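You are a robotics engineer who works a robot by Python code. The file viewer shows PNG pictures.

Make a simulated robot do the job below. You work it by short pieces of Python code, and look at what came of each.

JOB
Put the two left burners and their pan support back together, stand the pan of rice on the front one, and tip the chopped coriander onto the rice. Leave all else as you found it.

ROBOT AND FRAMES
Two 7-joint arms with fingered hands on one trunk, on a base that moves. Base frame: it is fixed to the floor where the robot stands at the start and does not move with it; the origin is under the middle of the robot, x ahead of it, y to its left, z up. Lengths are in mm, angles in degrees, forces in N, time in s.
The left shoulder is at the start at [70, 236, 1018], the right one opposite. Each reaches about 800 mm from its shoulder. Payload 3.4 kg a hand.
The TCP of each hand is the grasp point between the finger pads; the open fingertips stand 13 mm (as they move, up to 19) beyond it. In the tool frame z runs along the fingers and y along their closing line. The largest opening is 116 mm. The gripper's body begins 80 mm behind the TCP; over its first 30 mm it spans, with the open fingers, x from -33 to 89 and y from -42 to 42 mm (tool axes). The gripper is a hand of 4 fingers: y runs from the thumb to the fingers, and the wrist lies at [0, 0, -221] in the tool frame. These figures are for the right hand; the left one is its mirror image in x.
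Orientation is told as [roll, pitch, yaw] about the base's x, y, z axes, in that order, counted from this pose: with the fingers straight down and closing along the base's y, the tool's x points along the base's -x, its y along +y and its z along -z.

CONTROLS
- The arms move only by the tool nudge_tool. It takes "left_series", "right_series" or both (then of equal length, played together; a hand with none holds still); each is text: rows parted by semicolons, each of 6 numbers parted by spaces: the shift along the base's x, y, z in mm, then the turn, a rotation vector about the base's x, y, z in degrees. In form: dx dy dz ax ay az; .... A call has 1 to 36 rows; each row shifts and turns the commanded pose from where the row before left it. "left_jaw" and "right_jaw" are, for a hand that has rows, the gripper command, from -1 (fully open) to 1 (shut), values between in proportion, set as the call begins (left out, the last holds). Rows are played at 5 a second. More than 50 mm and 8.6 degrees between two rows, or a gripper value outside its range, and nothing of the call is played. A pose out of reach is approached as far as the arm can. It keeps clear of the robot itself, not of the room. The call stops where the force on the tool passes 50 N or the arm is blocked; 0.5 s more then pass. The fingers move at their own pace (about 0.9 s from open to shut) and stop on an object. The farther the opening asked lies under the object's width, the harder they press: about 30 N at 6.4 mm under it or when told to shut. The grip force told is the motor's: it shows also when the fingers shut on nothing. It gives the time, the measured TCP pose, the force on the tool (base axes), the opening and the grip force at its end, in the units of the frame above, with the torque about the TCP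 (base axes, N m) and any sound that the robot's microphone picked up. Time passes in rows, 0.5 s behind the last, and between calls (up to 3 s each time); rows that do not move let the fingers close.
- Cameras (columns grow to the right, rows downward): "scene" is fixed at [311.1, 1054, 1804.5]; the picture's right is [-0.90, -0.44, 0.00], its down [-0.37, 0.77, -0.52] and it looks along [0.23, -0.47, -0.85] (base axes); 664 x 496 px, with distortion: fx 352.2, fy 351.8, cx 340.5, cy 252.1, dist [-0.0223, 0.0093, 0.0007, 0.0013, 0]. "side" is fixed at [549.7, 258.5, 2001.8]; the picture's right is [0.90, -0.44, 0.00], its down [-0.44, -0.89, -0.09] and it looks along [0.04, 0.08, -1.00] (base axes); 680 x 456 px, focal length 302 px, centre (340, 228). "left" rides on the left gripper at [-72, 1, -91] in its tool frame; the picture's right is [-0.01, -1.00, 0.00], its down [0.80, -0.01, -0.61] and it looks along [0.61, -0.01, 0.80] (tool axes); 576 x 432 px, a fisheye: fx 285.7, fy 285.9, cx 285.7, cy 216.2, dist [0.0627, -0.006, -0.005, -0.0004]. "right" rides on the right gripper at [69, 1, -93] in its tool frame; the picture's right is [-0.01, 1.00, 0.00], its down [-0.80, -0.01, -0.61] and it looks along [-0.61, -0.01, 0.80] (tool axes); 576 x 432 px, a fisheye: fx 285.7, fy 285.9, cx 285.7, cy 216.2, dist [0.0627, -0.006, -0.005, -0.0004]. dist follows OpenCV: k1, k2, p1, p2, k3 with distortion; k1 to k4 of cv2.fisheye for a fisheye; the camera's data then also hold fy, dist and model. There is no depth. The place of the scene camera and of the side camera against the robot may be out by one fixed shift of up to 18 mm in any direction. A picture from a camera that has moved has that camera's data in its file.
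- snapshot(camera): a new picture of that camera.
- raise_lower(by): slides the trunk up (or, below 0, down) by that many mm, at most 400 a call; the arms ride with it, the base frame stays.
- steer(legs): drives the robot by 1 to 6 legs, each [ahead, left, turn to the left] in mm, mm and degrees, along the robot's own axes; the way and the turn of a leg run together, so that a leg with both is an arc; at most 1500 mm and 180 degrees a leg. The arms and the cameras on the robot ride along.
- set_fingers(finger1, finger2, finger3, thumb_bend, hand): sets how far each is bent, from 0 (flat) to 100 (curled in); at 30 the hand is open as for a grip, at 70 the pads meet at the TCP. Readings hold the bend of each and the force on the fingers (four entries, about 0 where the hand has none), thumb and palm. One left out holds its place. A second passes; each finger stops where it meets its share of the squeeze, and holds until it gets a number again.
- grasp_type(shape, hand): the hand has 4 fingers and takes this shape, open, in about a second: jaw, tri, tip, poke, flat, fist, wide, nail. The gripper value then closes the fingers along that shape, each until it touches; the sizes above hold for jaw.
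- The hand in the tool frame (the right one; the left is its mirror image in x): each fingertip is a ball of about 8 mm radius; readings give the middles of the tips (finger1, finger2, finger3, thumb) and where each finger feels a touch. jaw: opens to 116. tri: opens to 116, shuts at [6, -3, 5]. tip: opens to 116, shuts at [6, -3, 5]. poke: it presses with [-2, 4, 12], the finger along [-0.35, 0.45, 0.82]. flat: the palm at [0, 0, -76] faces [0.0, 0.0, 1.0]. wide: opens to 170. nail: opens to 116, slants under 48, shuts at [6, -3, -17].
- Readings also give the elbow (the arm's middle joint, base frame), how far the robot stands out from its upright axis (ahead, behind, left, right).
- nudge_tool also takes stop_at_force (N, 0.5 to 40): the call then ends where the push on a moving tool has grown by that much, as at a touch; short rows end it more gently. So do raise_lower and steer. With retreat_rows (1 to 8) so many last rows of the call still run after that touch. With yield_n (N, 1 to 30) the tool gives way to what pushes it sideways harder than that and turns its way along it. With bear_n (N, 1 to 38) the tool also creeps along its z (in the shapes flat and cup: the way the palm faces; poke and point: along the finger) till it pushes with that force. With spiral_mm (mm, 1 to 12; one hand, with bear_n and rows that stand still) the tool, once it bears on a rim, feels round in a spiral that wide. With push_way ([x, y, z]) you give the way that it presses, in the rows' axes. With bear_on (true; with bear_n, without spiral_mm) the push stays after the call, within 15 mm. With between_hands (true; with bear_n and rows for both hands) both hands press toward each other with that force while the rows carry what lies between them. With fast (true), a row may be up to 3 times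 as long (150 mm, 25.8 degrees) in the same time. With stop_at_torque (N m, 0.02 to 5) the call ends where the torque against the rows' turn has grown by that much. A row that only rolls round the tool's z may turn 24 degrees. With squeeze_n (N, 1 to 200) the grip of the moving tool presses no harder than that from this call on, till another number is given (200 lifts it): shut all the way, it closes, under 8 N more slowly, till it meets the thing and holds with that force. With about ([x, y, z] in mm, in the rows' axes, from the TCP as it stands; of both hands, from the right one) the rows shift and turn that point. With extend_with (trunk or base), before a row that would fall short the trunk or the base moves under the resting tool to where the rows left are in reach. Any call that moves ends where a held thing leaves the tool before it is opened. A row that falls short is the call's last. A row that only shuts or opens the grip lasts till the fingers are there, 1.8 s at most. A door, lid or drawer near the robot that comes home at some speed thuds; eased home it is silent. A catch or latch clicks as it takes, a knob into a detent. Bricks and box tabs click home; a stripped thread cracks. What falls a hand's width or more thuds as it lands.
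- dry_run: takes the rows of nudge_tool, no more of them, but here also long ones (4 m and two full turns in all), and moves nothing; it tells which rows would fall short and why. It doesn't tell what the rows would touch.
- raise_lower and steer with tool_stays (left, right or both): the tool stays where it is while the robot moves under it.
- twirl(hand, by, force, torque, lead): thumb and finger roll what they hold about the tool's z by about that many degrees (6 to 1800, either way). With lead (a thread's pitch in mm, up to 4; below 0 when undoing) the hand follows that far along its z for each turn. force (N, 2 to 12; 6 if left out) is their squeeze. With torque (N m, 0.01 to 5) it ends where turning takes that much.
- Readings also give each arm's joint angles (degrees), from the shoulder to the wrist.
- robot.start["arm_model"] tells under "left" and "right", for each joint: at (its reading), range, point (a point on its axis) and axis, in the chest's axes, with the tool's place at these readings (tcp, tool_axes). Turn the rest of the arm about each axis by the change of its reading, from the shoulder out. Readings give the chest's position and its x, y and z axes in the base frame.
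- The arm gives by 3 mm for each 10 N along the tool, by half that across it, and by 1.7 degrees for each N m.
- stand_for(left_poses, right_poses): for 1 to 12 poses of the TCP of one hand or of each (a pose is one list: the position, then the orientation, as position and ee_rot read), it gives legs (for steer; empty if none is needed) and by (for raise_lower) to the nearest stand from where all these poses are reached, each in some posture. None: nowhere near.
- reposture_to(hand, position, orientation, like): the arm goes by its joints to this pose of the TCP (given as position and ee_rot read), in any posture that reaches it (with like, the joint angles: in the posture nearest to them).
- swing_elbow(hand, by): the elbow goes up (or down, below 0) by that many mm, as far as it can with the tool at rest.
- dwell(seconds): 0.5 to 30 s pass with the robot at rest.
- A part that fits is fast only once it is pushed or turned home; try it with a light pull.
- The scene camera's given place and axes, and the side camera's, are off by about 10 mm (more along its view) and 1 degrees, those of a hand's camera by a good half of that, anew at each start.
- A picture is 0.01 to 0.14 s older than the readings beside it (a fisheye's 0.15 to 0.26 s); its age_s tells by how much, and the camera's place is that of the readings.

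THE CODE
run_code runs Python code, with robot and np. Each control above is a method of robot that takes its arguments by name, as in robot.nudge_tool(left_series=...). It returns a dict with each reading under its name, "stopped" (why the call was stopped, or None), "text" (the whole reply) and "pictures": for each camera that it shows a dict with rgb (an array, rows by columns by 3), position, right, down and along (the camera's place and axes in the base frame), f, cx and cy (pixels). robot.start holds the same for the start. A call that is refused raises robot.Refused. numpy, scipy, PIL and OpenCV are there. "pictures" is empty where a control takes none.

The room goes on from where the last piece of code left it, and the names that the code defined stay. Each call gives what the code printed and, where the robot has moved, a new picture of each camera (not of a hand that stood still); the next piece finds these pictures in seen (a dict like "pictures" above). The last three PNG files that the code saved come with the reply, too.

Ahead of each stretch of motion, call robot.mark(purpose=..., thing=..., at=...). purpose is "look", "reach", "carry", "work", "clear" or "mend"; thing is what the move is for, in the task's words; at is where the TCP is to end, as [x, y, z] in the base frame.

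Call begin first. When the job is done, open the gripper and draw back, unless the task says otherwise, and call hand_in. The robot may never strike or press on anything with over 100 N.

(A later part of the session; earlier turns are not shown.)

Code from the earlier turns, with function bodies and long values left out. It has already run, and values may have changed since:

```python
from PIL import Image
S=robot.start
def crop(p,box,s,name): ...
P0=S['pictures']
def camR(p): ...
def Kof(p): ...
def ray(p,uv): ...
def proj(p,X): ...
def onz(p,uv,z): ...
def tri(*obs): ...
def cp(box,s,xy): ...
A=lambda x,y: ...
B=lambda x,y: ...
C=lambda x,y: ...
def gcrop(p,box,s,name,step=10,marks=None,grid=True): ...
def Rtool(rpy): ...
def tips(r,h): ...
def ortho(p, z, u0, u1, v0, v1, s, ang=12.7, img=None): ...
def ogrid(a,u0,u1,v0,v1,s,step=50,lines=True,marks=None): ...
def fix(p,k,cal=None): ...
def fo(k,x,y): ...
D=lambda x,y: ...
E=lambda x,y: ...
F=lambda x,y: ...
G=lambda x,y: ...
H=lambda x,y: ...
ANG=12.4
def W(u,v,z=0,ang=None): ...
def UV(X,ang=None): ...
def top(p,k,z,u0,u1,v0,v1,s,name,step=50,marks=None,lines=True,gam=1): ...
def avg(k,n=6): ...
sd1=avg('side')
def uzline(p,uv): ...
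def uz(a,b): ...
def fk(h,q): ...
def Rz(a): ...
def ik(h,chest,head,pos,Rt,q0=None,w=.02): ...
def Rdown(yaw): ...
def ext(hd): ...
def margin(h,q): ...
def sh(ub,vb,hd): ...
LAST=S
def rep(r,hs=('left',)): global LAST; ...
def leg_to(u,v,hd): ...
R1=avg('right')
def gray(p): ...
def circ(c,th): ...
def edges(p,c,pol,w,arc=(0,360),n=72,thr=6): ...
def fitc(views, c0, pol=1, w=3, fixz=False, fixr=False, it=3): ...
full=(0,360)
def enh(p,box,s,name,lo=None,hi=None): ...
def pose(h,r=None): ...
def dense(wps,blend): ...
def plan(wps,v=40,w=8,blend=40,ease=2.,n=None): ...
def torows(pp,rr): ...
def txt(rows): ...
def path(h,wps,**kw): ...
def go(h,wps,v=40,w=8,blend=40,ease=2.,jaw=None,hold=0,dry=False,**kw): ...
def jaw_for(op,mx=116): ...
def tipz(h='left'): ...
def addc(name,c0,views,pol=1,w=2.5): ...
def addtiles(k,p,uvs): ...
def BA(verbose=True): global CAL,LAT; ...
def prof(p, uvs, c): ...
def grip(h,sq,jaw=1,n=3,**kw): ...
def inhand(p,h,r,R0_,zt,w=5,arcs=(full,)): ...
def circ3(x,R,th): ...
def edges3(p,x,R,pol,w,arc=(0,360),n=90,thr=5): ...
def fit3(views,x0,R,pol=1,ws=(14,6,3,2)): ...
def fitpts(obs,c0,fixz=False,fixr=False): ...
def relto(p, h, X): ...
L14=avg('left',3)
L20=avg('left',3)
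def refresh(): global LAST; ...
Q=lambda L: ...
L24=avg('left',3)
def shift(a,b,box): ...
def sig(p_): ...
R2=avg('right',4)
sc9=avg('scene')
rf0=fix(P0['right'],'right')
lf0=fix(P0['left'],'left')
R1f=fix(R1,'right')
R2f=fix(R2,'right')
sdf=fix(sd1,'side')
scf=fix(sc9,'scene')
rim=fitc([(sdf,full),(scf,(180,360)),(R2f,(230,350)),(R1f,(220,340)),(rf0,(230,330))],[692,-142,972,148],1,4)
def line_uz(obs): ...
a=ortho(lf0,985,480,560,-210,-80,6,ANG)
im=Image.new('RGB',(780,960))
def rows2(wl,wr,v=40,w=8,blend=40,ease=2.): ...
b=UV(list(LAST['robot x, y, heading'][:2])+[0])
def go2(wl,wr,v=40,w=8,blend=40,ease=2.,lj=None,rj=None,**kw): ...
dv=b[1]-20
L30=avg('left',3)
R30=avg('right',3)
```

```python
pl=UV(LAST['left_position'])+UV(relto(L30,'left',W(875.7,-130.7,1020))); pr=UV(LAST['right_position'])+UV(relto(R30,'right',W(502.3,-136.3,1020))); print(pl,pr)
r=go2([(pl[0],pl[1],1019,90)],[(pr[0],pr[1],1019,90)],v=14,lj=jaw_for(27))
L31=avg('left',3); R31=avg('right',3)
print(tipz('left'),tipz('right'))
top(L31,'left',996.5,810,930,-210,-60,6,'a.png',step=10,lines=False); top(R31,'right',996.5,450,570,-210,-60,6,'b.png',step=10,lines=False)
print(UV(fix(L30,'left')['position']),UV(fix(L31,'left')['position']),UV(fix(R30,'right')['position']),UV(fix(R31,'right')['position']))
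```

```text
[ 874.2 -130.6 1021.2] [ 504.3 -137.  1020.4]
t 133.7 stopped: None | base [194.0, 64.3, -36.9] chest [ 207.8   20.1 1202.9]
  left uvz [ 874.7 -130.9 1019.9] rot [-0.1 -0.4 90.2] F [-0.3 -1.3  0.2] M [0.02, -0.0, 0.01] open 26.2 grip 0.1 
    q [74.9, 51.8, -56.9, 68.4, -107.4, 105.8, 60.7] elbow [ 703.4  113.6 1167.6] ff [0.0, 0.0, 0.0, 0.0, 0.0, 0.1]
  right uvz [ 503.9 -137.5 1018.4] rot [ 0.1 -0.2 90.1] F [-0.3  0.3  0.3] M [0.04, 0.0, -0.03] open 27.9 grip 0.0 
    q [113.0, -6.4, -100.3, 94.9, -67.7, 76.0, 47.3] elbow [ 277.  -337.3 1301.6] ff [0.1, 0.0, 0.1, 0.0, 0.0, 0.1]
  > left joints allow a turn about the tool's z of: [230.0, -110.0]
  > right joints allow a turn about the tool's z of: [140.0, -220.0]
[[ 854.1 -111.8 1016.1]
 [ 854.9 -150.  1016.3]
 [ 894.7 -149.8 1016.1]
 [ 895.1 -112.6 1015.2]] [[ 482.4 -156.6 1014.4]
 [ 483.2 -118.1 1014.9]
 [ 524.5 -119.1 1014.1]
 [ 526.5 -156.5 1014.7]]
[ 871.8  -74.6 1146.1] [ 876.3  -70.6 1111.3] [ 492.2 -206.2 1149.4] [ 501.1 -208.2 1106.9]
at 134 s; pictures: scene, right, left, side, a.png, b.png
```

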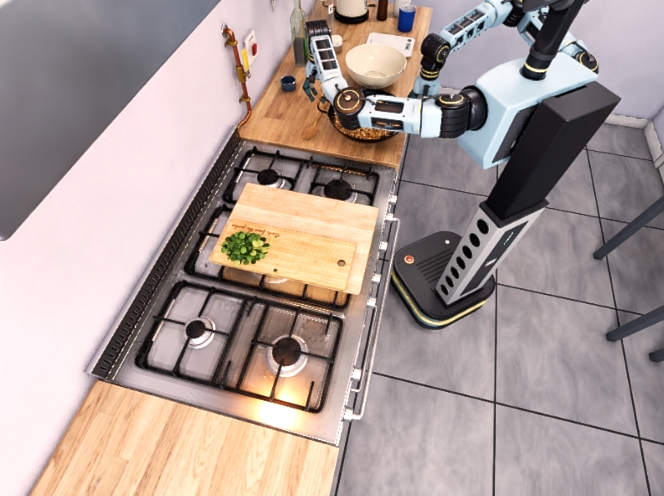

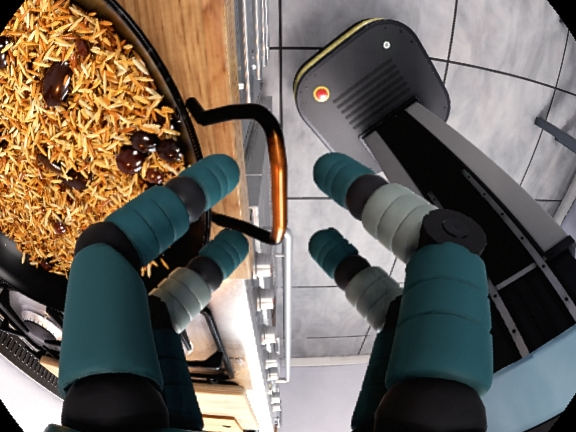

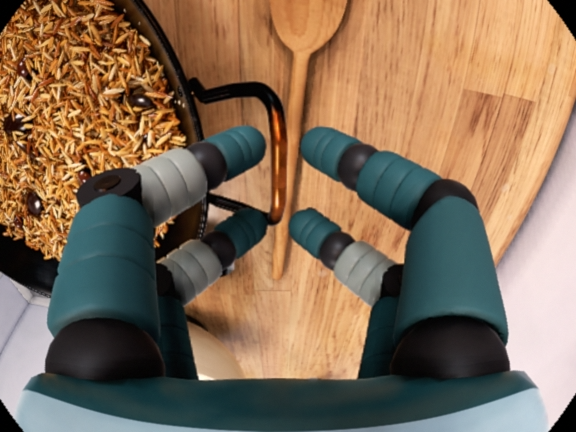

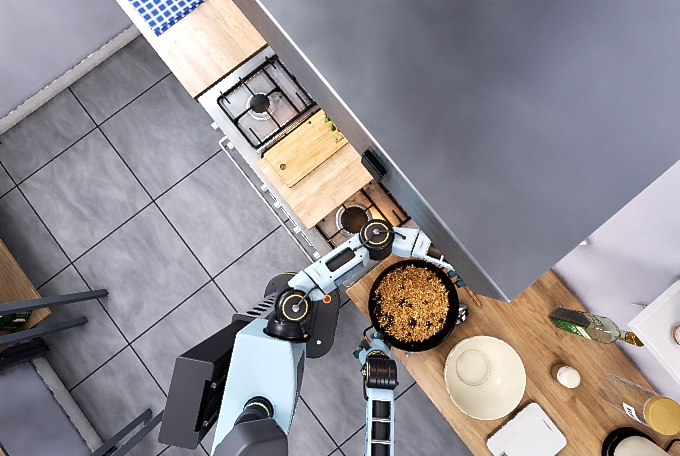

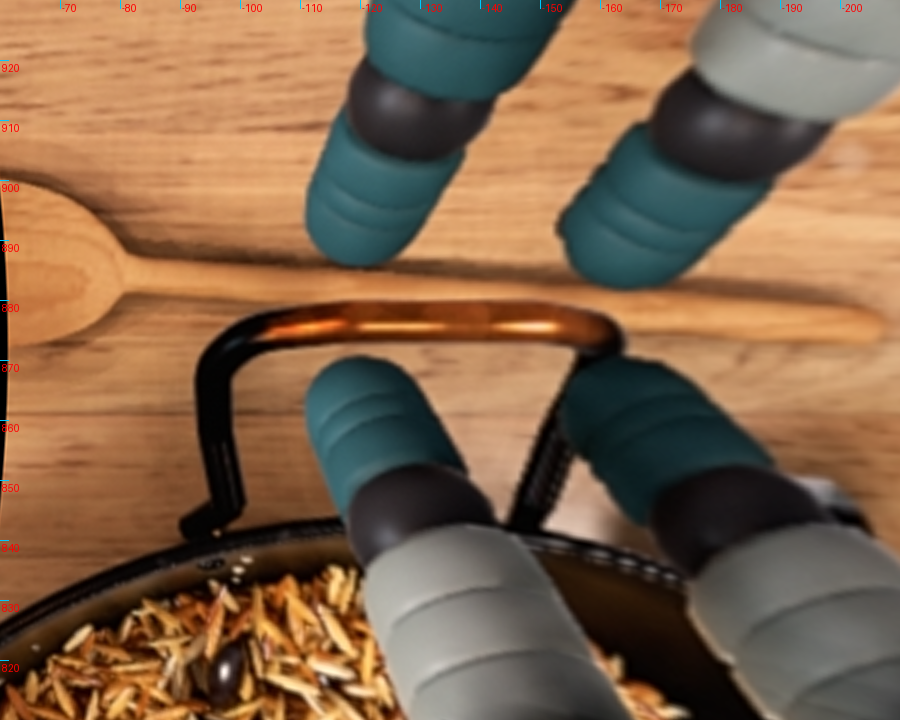

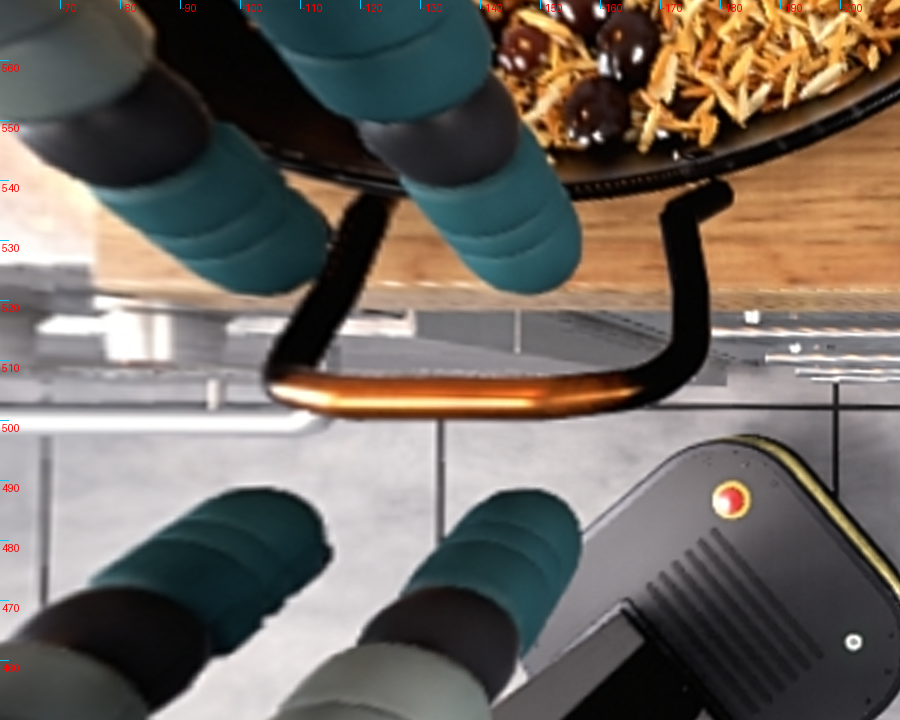

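```python
r=rep(robot.dwell(seconds=.5),('left','right')); print(r['left_fingertips'],r['right_fingertips'])
L32=avg('left',3); R32=avg('right',3)
top(L32,'left',996.5,810,930,-210,-60,6,'a.png',step=10,lines=False)
gcrop(L32,(160,50,400,290),4,'b.png'); gcrop(R32,(160,70,400,310),4,'c.png')
```

```text
t 134.2 stopped: None | base [194.0, 64.4, -36.9] chest [ 207.8   20.1 1202.9]
  left uvz [ 874.7 -130.9 1019.9] rot [-0.1 -0.4 90.2] F [0.7 0.7 0.1] M [0.01, 0.04, 0.01] open 25.9 grip 0.1 
    q [74.9, 51.8, -56.9, 68.4, -107.4, 105.9, 60.7] elbow [ 703.4  113.6 1167.6] ff [0.0, 0.0, 0.0, 0.1, 0.1, 0.1]
  right uvz [ 504.  -137.5 1018.5] rot [ 0.  -0.2 90.1] F [ 0.1 -0.   0.4] M [-0.0, 0.03, -0.01] open 27.9 grip 0.1 
    q [113.0, -6.4, -100.3, 94.9, -67.7, 76.0, 47.3] elbow [ 277.  -337.3 1301.6] ff [0.1, 0.0, 0.1, 0.0, 0.0, 0.1]
[[-19.0, 20.4, 4.5], [19.1, 21.9, 4.9], [19.1, -21.6, 4.9], [-18.2, -20.5, 4.9]] [[19.1, 21.6, 4.0], [-19.4, 20.7, 3.6], [-18.4, -20.6, 4.3], [19.0, -22.5, 3.6]]
at 134 s; pictures: scene, side, a.png, b.png, c.png
```

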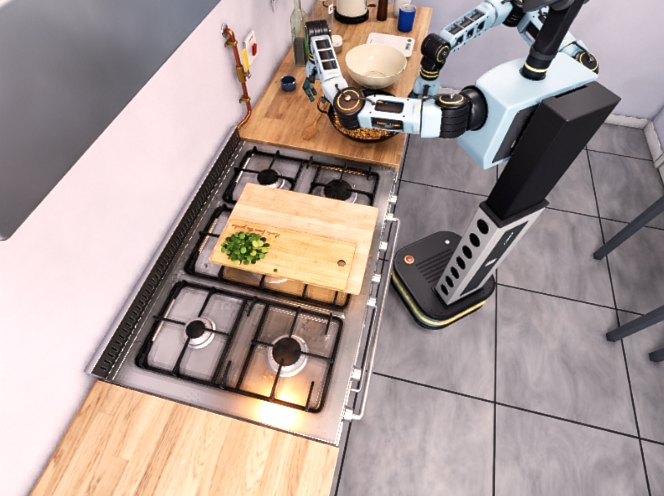

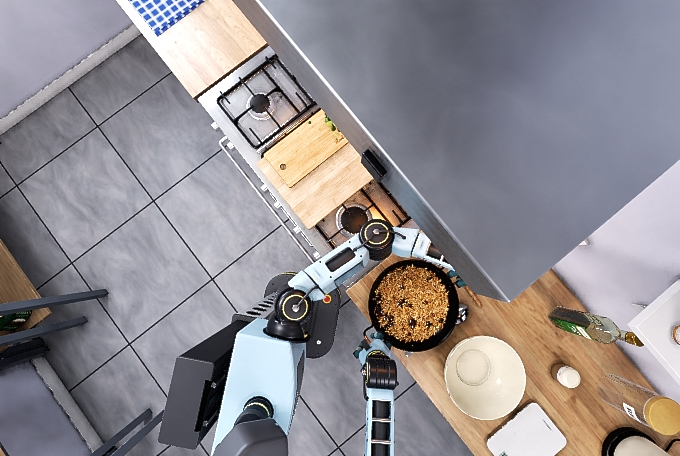

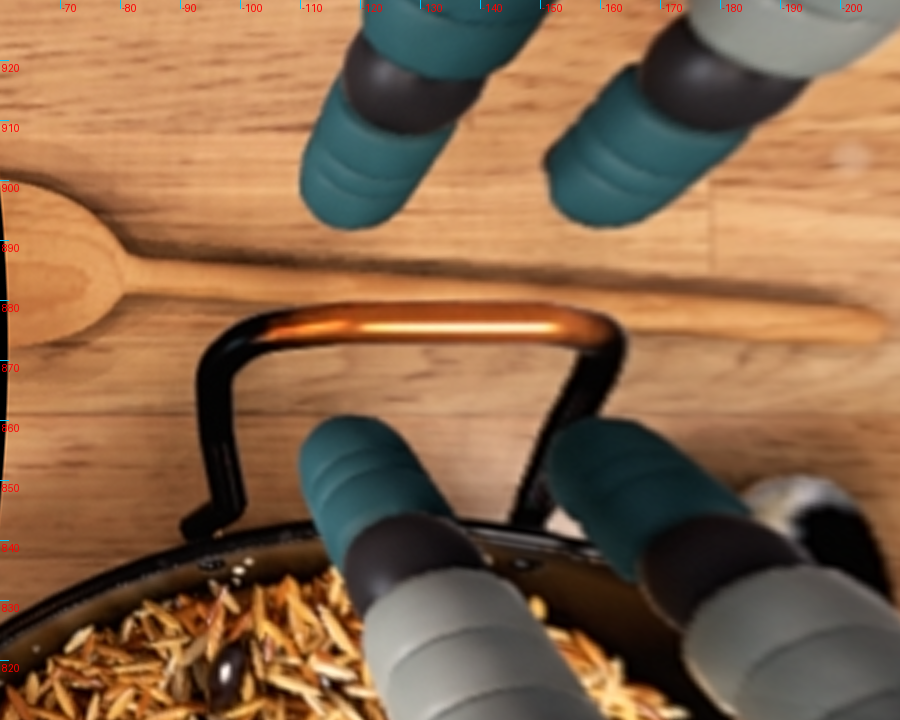

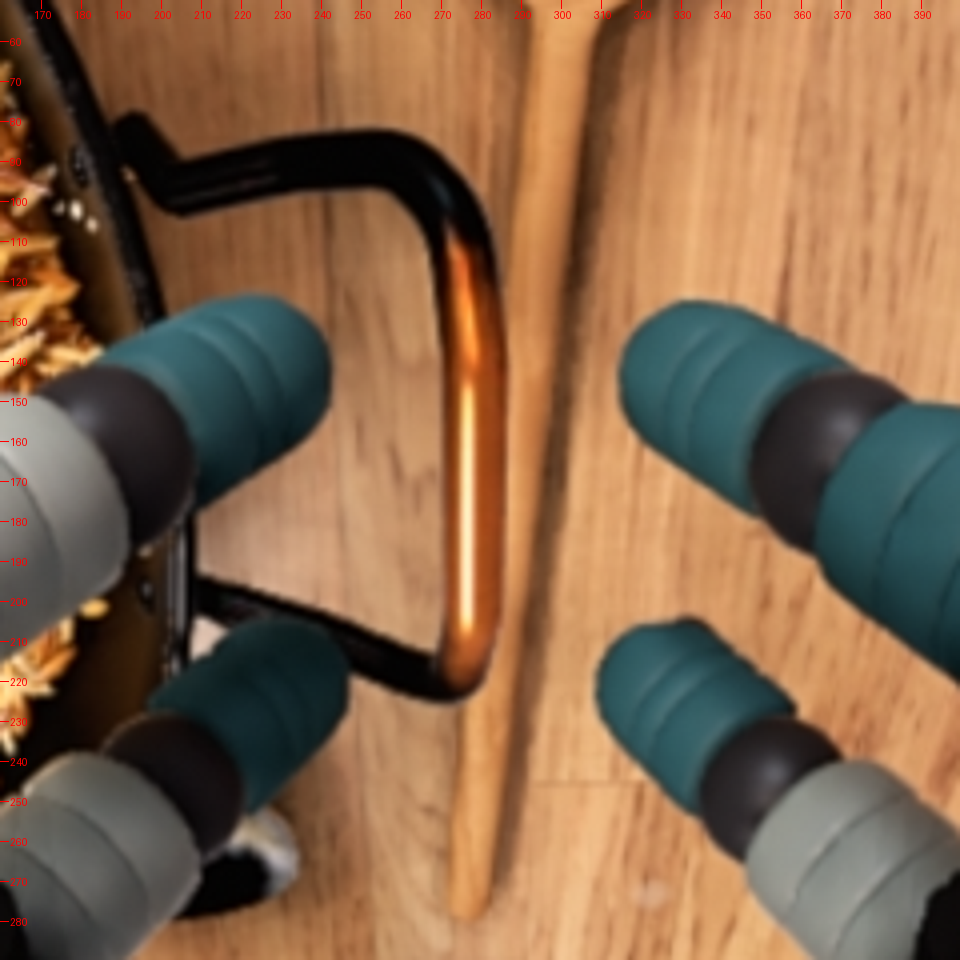

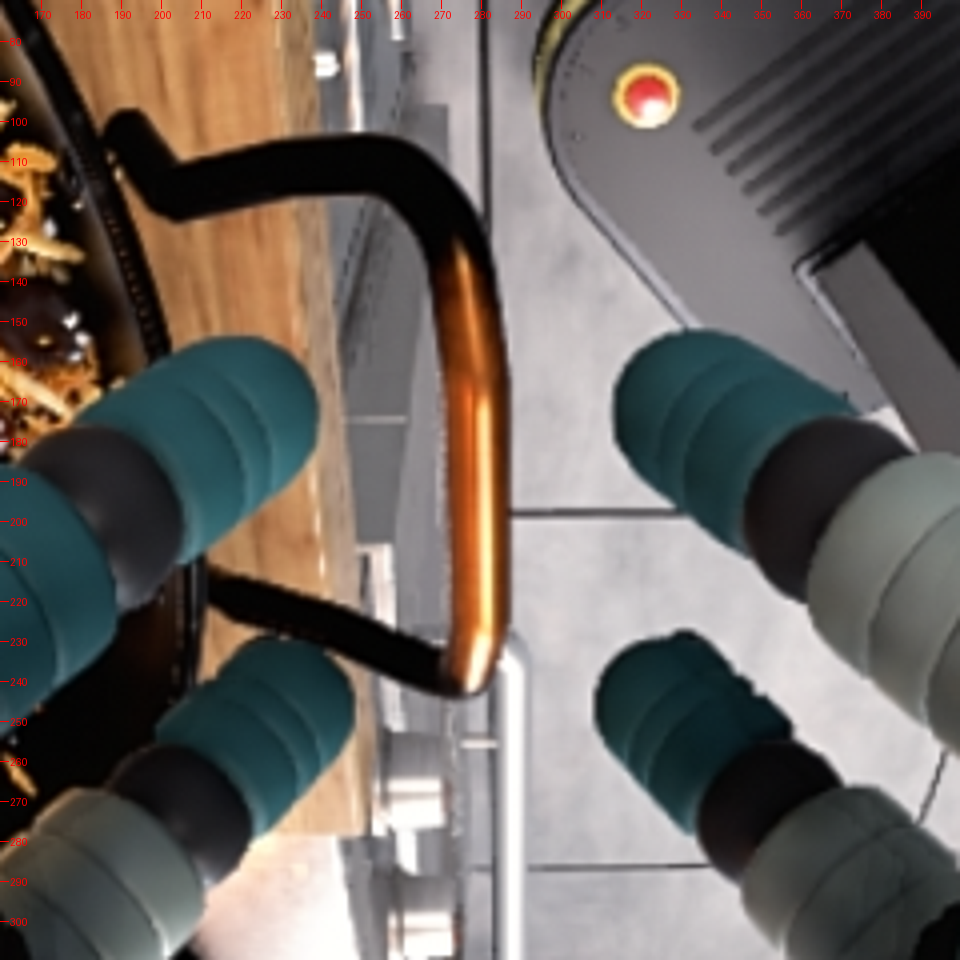

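```python
dl=W(0,-1.0,0); dr=W(-0.8,2.6,0)
zl=LAST['left_position'][2]-992; zr=LAST['right_position'][2]-991.5
def dn(d,z): return txt([[d[0]*.6,d[1]*.6,-z*.1,0,0,0],[d[0]*.4,d[1]*.4,-z*.15,0,0,0]]+[[0,0,-z*.75/4,0,0,0]]*4)
r=rep(robot.nudge_tool(left_series=dn(dl,zl),right_series=dn(dr,zr),stop_at_force=4),('left','right')); print(r.get('left_touch'),r.get('right_touch'))
if r['stopped'] is None:
    z=txt([[0]*6]*2)
    r=rep(robot.nudge_tool(left_series=z,right_series=z,left_jaw=1,right_jaw=1,squeeze_n=30),('left','right'))
    for h in('left','right'): print(r[h+'_fingertips'],r.get(h+'_touch'))
```

```text
t 136.0 stopped: None | base [194.0, 64.3, -36.9] chest [ 207.8   20.1 1202.9]
  left uvz [ 874.8 -130.9  992.4] rot [-0.1 -0.4 90.2] F [0.  0.5 0. ] M [0.02, 0.01, 0.02] open 25.9 grip 0.0 
    q [71.8, 52.2, -57.4, 68.8, -107.6, 102.5, 60.8] elbow [ 698.   114.7 1158.9] ff [0.1, 0.0, 0.0, 0.1, 0.0, 0.0]
  right uvz [ 502.3 -135.3  991.6] rot [ 0.  -0.2 90.1] F [-0.5  0.   0. ] M [-0.01, 0.03, -0.03] open 27.9 grip 0.0 
    q [111.0, -7.5, -103.0, 95.8, -70.1, 73.0, 48.7] elbow [ 282.4 -336.1 1291.4] ff [0.0, 0.0, 0.0, 0.1, 0.0, 0.1]
  > left joints allow a turn about the tool's z of: [230.0, -110.0]
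  > right joints allow a turn about the tool's z of: [130.0, -220.0]
None None
t 138.5 stopped: None | base [194.0, 64.3, -36.9] chest [ 211.9   18.3 1202.4]
  left uvz [ 874.9 -133.5  989.6] rot [ 0.   0.1 90.2] F [-2.5 -0.4 -2.2] M [-0.08, -0.04, 0.06] open 0.0 grip 29.8 
    q [71.2, 52.7, -57.2, 69.7, -107.2, 101.9, 61.2] elbow [ 700.9  117.5 1154.9] ff [0.0, 0.0, 0.0, 0.0, 0.0, 0.0]
  right uvz [ 504.2 -134.6  988.3] rot [ 0.1 -0.3 90.2] F [ 3.6  0.1 -4.1] M [0.04, 0.01, 0.04] open 0.0 grip 30.3 
    q [110.8, -7.5, -103.2, 95.9, -70.4, 72.7, 48.7] elbow [ 285.4 -332.6 1292.8] ff [0.0, 0.0, 0.0, 0.0, 0.1, 0.0]
  > left joints allow a turn about the tool's z of: [230.0, -110.0]
  > right joints allow a turn about the tool's z of: [130.0, -220.0]
[[-19.3, 5.8, 5.7], [19.4, 5.4, 3.7], [18.5, 0.2, 0.7], [-18.2, 1.6, 0.6]] None
[[19.3, 5.8, 5.4], [-19.1, 6.0, 4.6], [-18.8, -2.4, 2.1], [15.9, 0.0, 0.7]] None
at 138 s; pictures: scene, right, left, side
```

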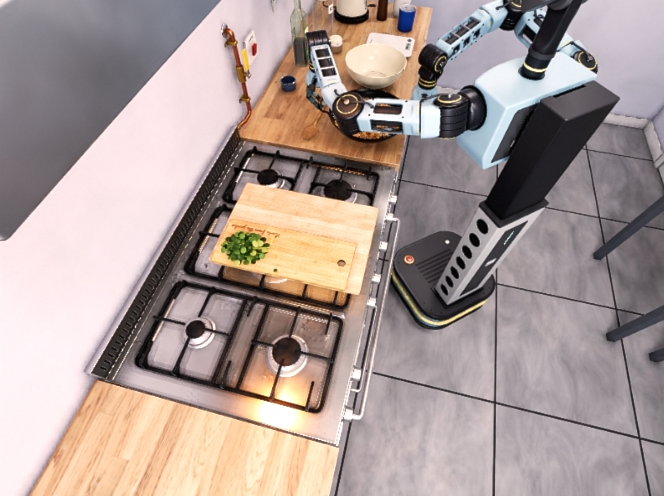

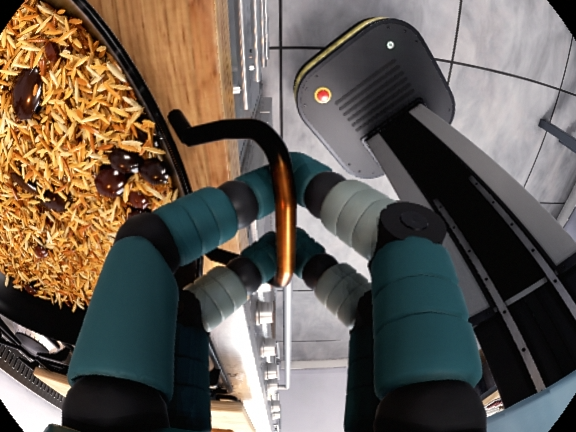

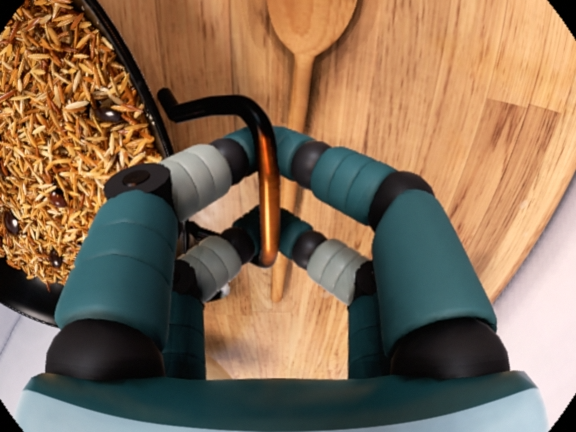

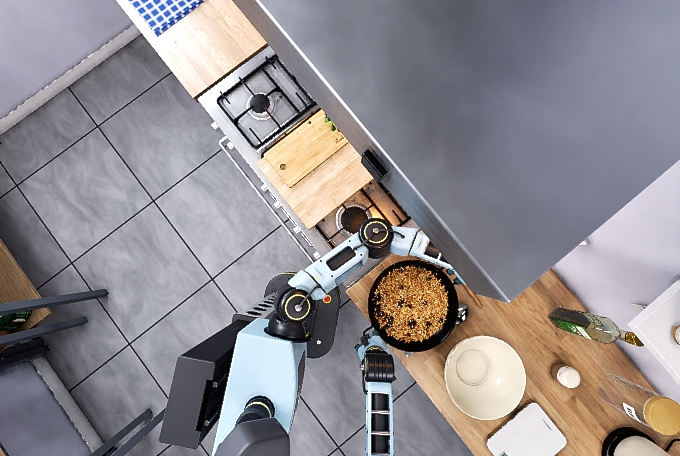

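```python
robot.mark(purpose='carry',thing='pan of rice',at=W(905,761,1020).tolist())
z=txt([[0,0,k,0,0,0] for k in (3,5,6,7,7,5)])
r=rep(robot.nudge_tool(left_series=z,right_series=z),('left','right'))
for h in('left','right'): print(r[h+'_fingertips'],r.get(h+'_touch'))
```

```text
t 140.3 stopped: None | base [194.0, 64.3, -36.9] chest [ 211.8   18.4 1202.4]
  left uvz [ 875.6 -133.4 1022.9] rot [ 0.   0.1 90.2] F [-3.  -0.2 -8.9] M [-0.05, -0.04, 0.04] open 0.0 grip 29.6 
    q [75.2, 52.1, -56.5, 68.9, -107.0, 106.1, 61.0] elbow [ 701.7  114.1 1169.3] ff [0.0, 0.1, 0.0, 0.0, 0.0, 0.0]
  right uvz [ 503.9 -135.  1023.8] rot [ 0.1 -0.3 90.2] F [  3.4   0.5 -10. ] M [0.08, 0.02, 0.04] open 0.0 grip 29.8 
    q [113.4, -6.3, -99.4, 95.2, -67.3, 76.6, 47.6] elbow [ 278.4 -335.5 1308.2] ff [0.0, 0.0, 0.0, 0.0, 0.0, 0.0]
  > left joints allow a turn about the tool's z of: [230.0, -110.0]
  > right joints allow a turn about the tool's z of: [140.0, -220.0]
[[-19.3, 5.8, 5.7], [19.4, 5.4, 3.7], [18.5, 0.2, 0.7], [-18.2, 1.6, 0.6]] None
[[19.3, 5.8, 5.4], [-19.1, 6.0, 4.6], [-18.8, -2.4, 2.1], [15.9, 0.0, 0.7]] None
at 140 s; pictures: scene, right, left, side
```

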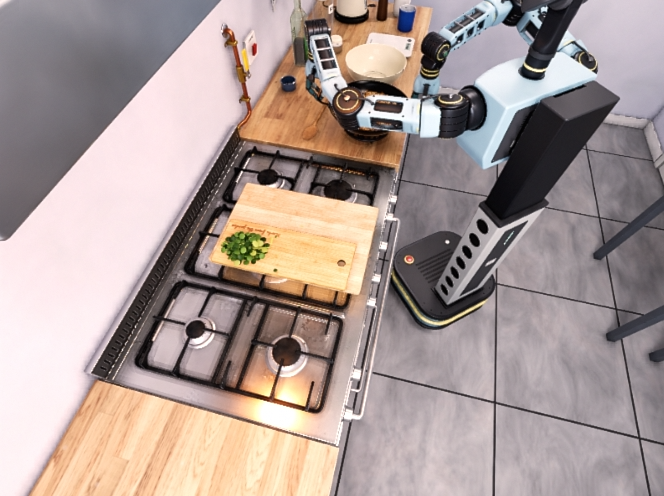

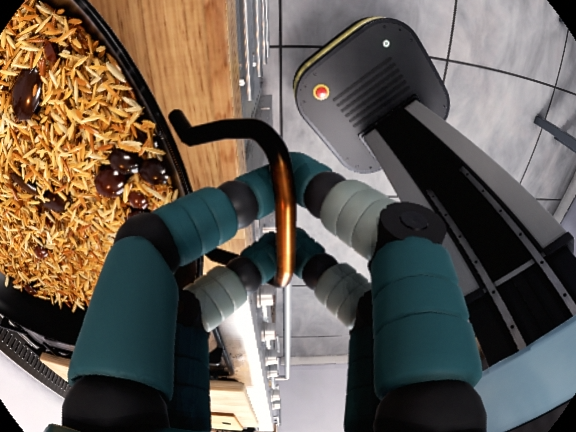

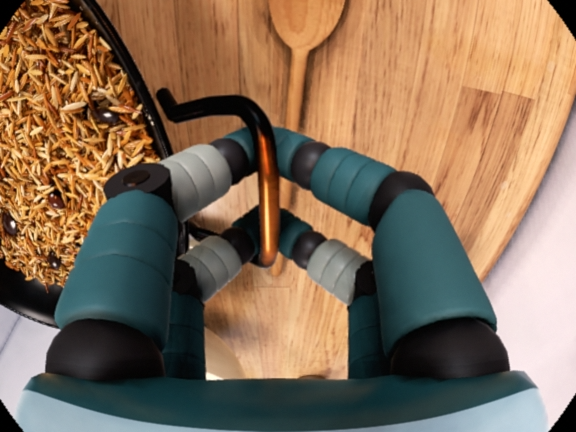

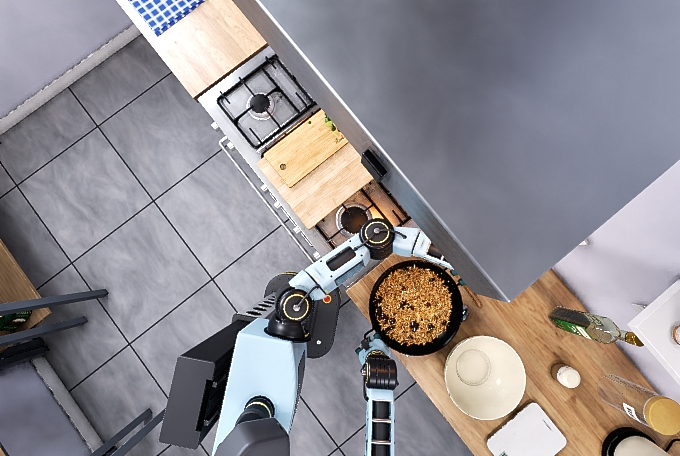

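```python
r=rep(robot.raise_lower(by=57),('left','right'))
b=UV(list(r['robot x, y, heading'][:2])+[0]); print(b)
r=rep(robot.steer(legs=[leg_to(206,b[1]+895,-49.3)]),('left','right'))
sc11=avg('scene'); sd11=avg('side'); L33=avg('left',2); R33=avg('right',2)
```

```text
t 141.5 stopped: None | base [194.0, 64.3, -36.9] chest [ 211.3   18.4 1258.5]
  left uvz [ 875.6 -132.3 1080. ] rot [ 0.   0.1 90.2] F [-3.6 -0.  -9.1] M [-0.05, -0.03, 0.03] open 0.0 grip 29.7 
    q [75.3, 51.9, -56.3, 68.8, -107.2, 106.4, 60.9] elbow [ 702.7  109.1 1227.7] ff [0.0, 0.0, 0.0, 0.1, 0.0, 0.0]
  right uvz [ 505.5 -135.9 1081.2] rot [ 0.1 -0.2 90.2] F [ 2.9  0.4 -9. ] M [0.07, 0.03, 0.01] open 0.0 grip 29.9 
    q [113.7, -6.4, -99.5, 95.2, -67.0, 76.5, 47.5] elbow [ 278.3 -334.6 1361.8] ff [0.2, 0.1, 0.1, 0.0, 0.1, 0.0]
[203.3  21.1   0. ]
t 146.4 stopped: None | base [7.2, 949.8, -36.2] chest [ 217.9  921.9 1259.1]
  left uvz [ 884.2  778.3 1081. ] rot [ 0.   0.  90.8] F [-4.3 -0.9 -9.1] M [-0.02, -0.04, 0.08] open 0.0 grip 30.2 
    q [75.3, 51.8, -56.3, 68.8, -107.3, 106.5, 61.0] elbow [ 708.5 1021.8 1227.4] ff [0.0, 0.0, 0.0, 0.1, 0.1, 0.0]
  right uvz [ 513.1  771.3 1079.9] rot [ 0.1 -0.4 90.7] F [  3.6  -0.4 -10.2] M [0.06, 0.04, 0.02] open 0.0 grip 30.4 
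    q [113.8, -6.2, -99.4, 95.2, -67.0, 76.5, 47.5] elbow [ 286.1  567.5 1363.2] ff [0.0, 0.1, 0.1, 0.0, 0.0, 0.0]
at 146 s; pictures: scene, right, left, side
```

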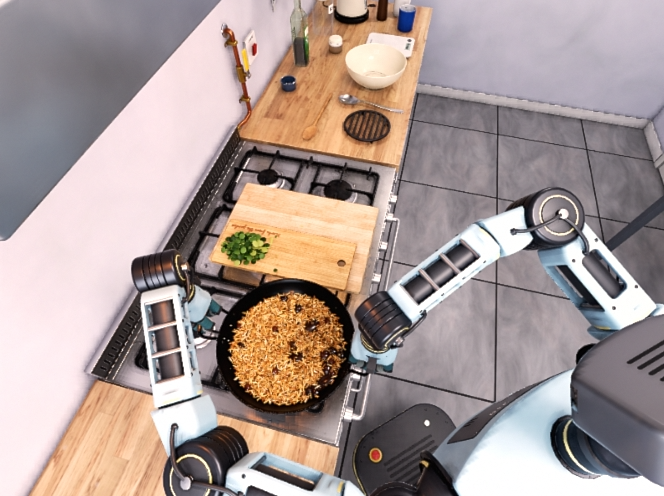

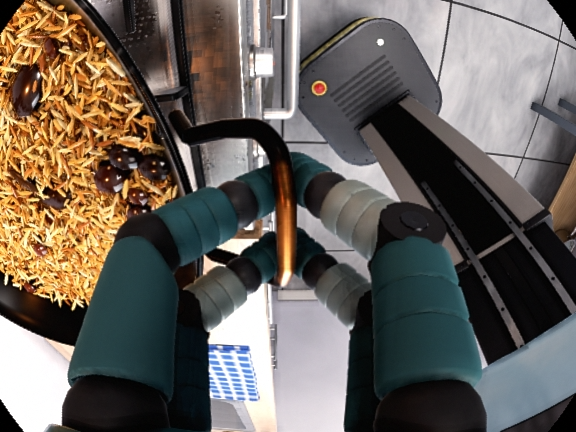

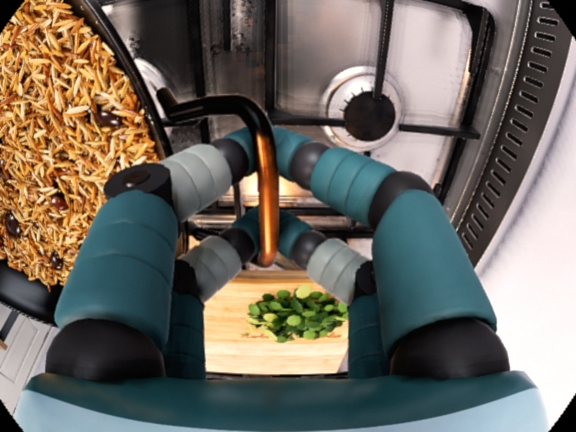

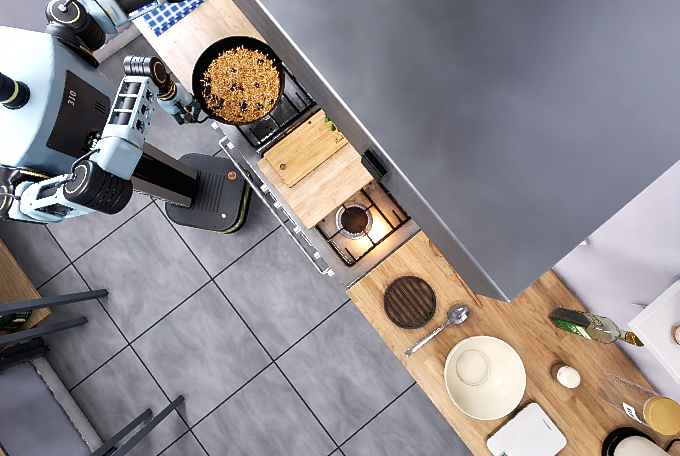

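```python
rimc=fitc([(fix(sc11,'scene'),(40,150)),(fix(sc11,'scene'),(230,330)),(fix(sd11,'side'),full)],[698,774,1070,147],1,4); print(rimc)
pl=UV(LAST['left_position']); pr=UV(LAST['right_position']); mid=(pl+pr)/2; print(mid)
d=np.array([719.3,761.0])-mid[:2]
if np.linalg.norm(rimc[0][:2]-mid[:2])<6: d=np.array([719.0,761.0])-(mid[:2]+rimc[0][:2])/2
print(d)
robot.mark(purpose='carry',thing='pan of rice',at=W(pl[0]+d[0],pl[1]+d[1],1001).tolist())
r=go2([(pl[0]+d[0],pl[1]+d[1],pl[2]-25),(pl[0]+d[0],pl[1]+d[1],pl[2]-60)],[(pr[0]+d[0],pr[1]+d[1],pr[2]-25),(pr[0]+d[0],pr[1]+d[1],pr[2]-60)],v=13,blend=15)
z=txt([[0,0,-3,0,0,0]]*13)
r=rep(robot.nudge_tool(left_series=z,right_series=z,stop_at_force=7),('left','right'))
sc12=avg('scene'); sd12=avg('side')
```

```text
(array([ 694.8,  773.3, 1073.2,  147.6]), np.float64(0.27), [59, 66, 67])
[ 698.6  774.8 1080.5]
[ 22.3 -13.1]
t 148.5 stopped: None | base [7.2, 949.7, -36.1] chest [ 219.2  923.7 1258.3]
  left uvz [ 905.1  767.5 1020.9] rot [-0.1  0.1 90.8] F [-3.3 -0.4 -8.8] M [-0.07, -0.07, 0.05] open 0.0 grip 29.9 
    q [72.3, 46.9, -58.7, 58.1, -110.2, 98.2, 55.8] elbow [ 703.3  998.6 1209.5] ff [0.0, 0.0, 0.0, 0.0, 0.0, 0.0]
  right uvz [ 533.9  759.8 1020.7] rot [ 0.1 -0.3 90.7] F [ 2.7  0.3 -9.2] M [0.07, 0.01, 0.02] open 0.0 grip 29.8 
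    q [107.4, -9.6, -106.1, 89.6, -71.8, 71.6, 44.4] elbow [ 304.1  573.1 1329.9] ff [0.0, 0.0, 0.0, 0.0, 0.1, 0.1]
  > left joints allow a turn about the tool's z of: [220.0, -120.0]
  > right joints allow a turn about the tool's z of: [130.0, -210.0]
t 151.2 stopped: stopped in row 11 (right hand): the force on the tool changed by as much as was asked; the commanded pose now lies on the row's line, as far along as the tool got | base [7.2, 949.7, -36.1] chest [ 217.   924.4 1258.9]
  left uvz [905.5 766.6 996.4] rot [ 0.   0.1 90.8] F [-2.5 -0.4 -6.9] M [-0.06, -0.05, 0.06] open 0.0 grip 30.6 
    q [70.0, 46.4, -59.2, 57.1, -110.4, 95.2, 55.3] elbow [ 701.5 1002.4 1201.2] ff [0.0, 0.0, 0.1, 0.0, 0.0, 0.1]
  right uvz [534.5 760.2 998. ] rot [ 0.  -0.1 90.7] F [ 1.4  0.7 -7. ] M [0.05, 0.01, 0.05] open 0.0 grip 30.2 
    q [105.2, -10.6, -108.5, 88.9, -73.7, 69.5, 44.9] elbow [ 307.8  574.9 1320.7] ff [0.0, 0.0, 0.0, 0.0, 0.1, 0.0]
  > left joints allow a turn about the tool's z of: [220.0, -120.0]
  > right joints allow a turn about the tool's z of: [130.0, -210.0]
  > stopped in row 11 (right hand): the force on the tool changed by as much as was asked; the commanded pose now lies on the row's line, as far along as the tool got
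at 151 s; pictures: scene, right, left, side
```

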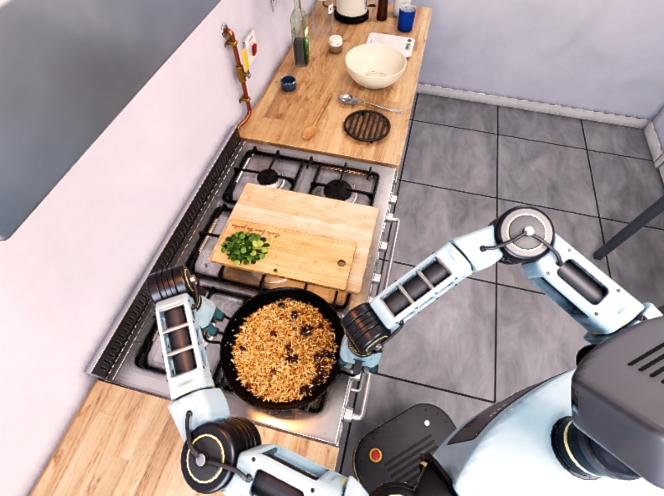

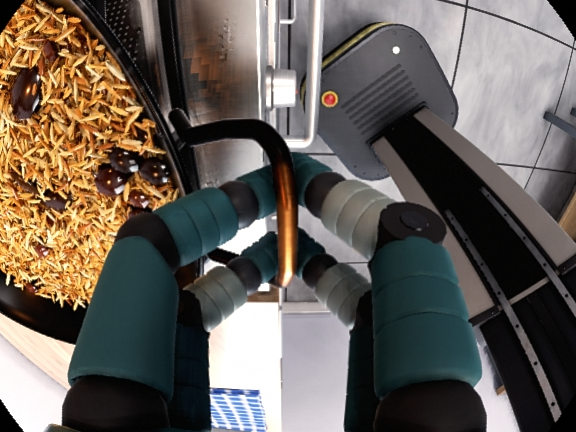

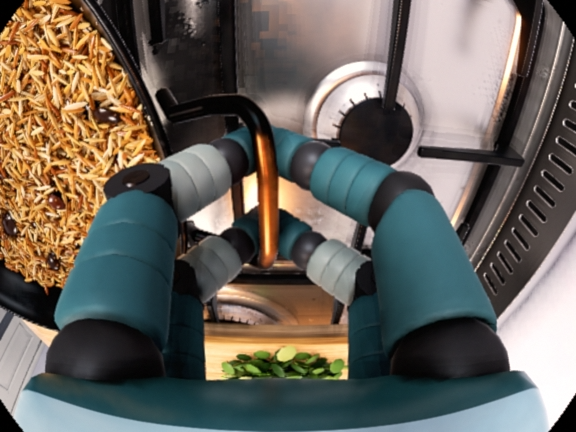

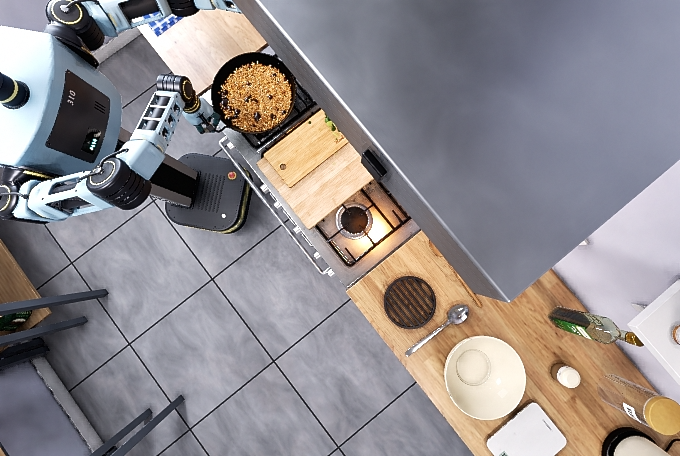

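```python
z=txt([[0,0,-2.5,0,0,0]]*2)
r=rep(robot.nudge_tool(left_series=z,right_series=z),('left','right'))
robot.mark(purpose='clear',thing='pan of rice',at=W(905,766,1050).tolist())
z=txt([[0]*6])
r=rep(robot.nudge_tool(left_series=z,right_series=z,left_jaw=jaw_for(25),right_jaw=jaw_for(25)),('left','right'))
sc13=avg('scene'); sd13=avg('side')
print('pan',fit3([(fix(sc13,'scene'),(30,150)),(fix(sc13,'scene'),(220,330)),(fix(sd13,'side'),full)],[719,761,990,0,0],147.5,ws=(2.5,2.5,2)))
top(L24,'left',965.5,700,1000,400,620,3,'a.png',step=10,lines=False)
top(L20,'left',965.5,560,1020,400,620,2.6,'b.png',step=20,lines=False)
top(L14,'left',965.5,760,1020,380,620,3.5,'c.png',step=10,lines=False)
# slant of the last finger link when open
l0=fix(P0['left'],'left'); Pp,Rr=pose('left',S)
for nm,uv in [('tip',(116,146.5)),('dip',(103.5,168)),('ttip',(441.5,149.5)),('tdip',(451,170))]:
    d=Rr.T@ray(l0,uv); o=Rr.T@(l0['position']-Pp); print(nm,o+d*(-19-o[0])/d[0])
```

```text
t 152.0 stopped: None | base [7.2, 949.7, -36.1] chest [ 214.6  923.7 1259.9]
  left uvz [905.3 768.  993.4] rot [-0.1  0.1 90.8] F [-0.4 -0.5 -0.5] M [0.03, -0.03, 0.02] open 0.0 grip 30.1 
    q [69.8, 46.2, -59.3, 56.5, -110.5, 94.8, 55.0] elbow [ 702.3 1000.8 1202.1] ff [0.0, 0.0, 0.0, 0.0, 0.1, 0.0]
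  right uvz [534.9 760.1 996.8] rot [-0.1  0.  90.7] F [ 2.7  0.3 -0.5] M [0.02, 0.05, 0.03] open 0.0 grip 29.8 
    q [104.9, -10.7, -108.8, 88.6, -73.9, 69.3, 44.7] elbow [ 308.4  576.6 1315.3] ff [0.0, 0.0, 0.0, 0.0, 0.1, 0.1]
  > left joints allow a turn about the tool's z of: [220.0, -120.0]
  > right joints allow a turn about the tool's z of: [130.0, -210.0]
t 153.6 stopped: None | base [7.2, 949.7, -36.1] chest [ 214.7  924.8 1259.2]
  left uvz [904.9 768.  993.5] rot [-0.1  0.1 90.8] F [ 0.5  0.4 -0.3] M [-0.01, 0.02, 0.01] open 25.2 grip 0.2 
    q [69.8, 46.1, -59.4, 56.3, -110.5, 94.8, 54.8] elbow [ 703.4  999.1 1200. ] ff [0.0, 0.0, 0.0, 0.0, 0.0, 0.1]
  right uvz [534.5 760.3 997. ] rot [-0.1  0.  90.7] F [-0.3 -1.2 -0.2] M [0.01, 0.03, 0.0] open 24.2 grip 0.1 
    q [104.9, -10.8, -108.7, 88.5, -73.9, 69.4, 44.7] elbow [ 309.8  576.6 1316.3] ff [0.0, 0.0, 0.0, 0.0, 0.0, 0.0]
  > left joints allow a turn about the tool's z of: [220.0, -120.0]
  > right joints allow a turn about the tool's z of: [130.0, -210.0]
pan (array([717.6, 760.5, 990.6,   0.4,   0.8]), np.float64(0.24), [83, 85, 68])
tip [-19.   67.2   7.2]
dip [-19.   62.4 -11.6]
ttip [-19.  -66.5   6.6]
tdip [-19.  -61.1 -11.4]
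at 154 s; pictures: scene, right, left, side, a.png, b.png, c.png
```

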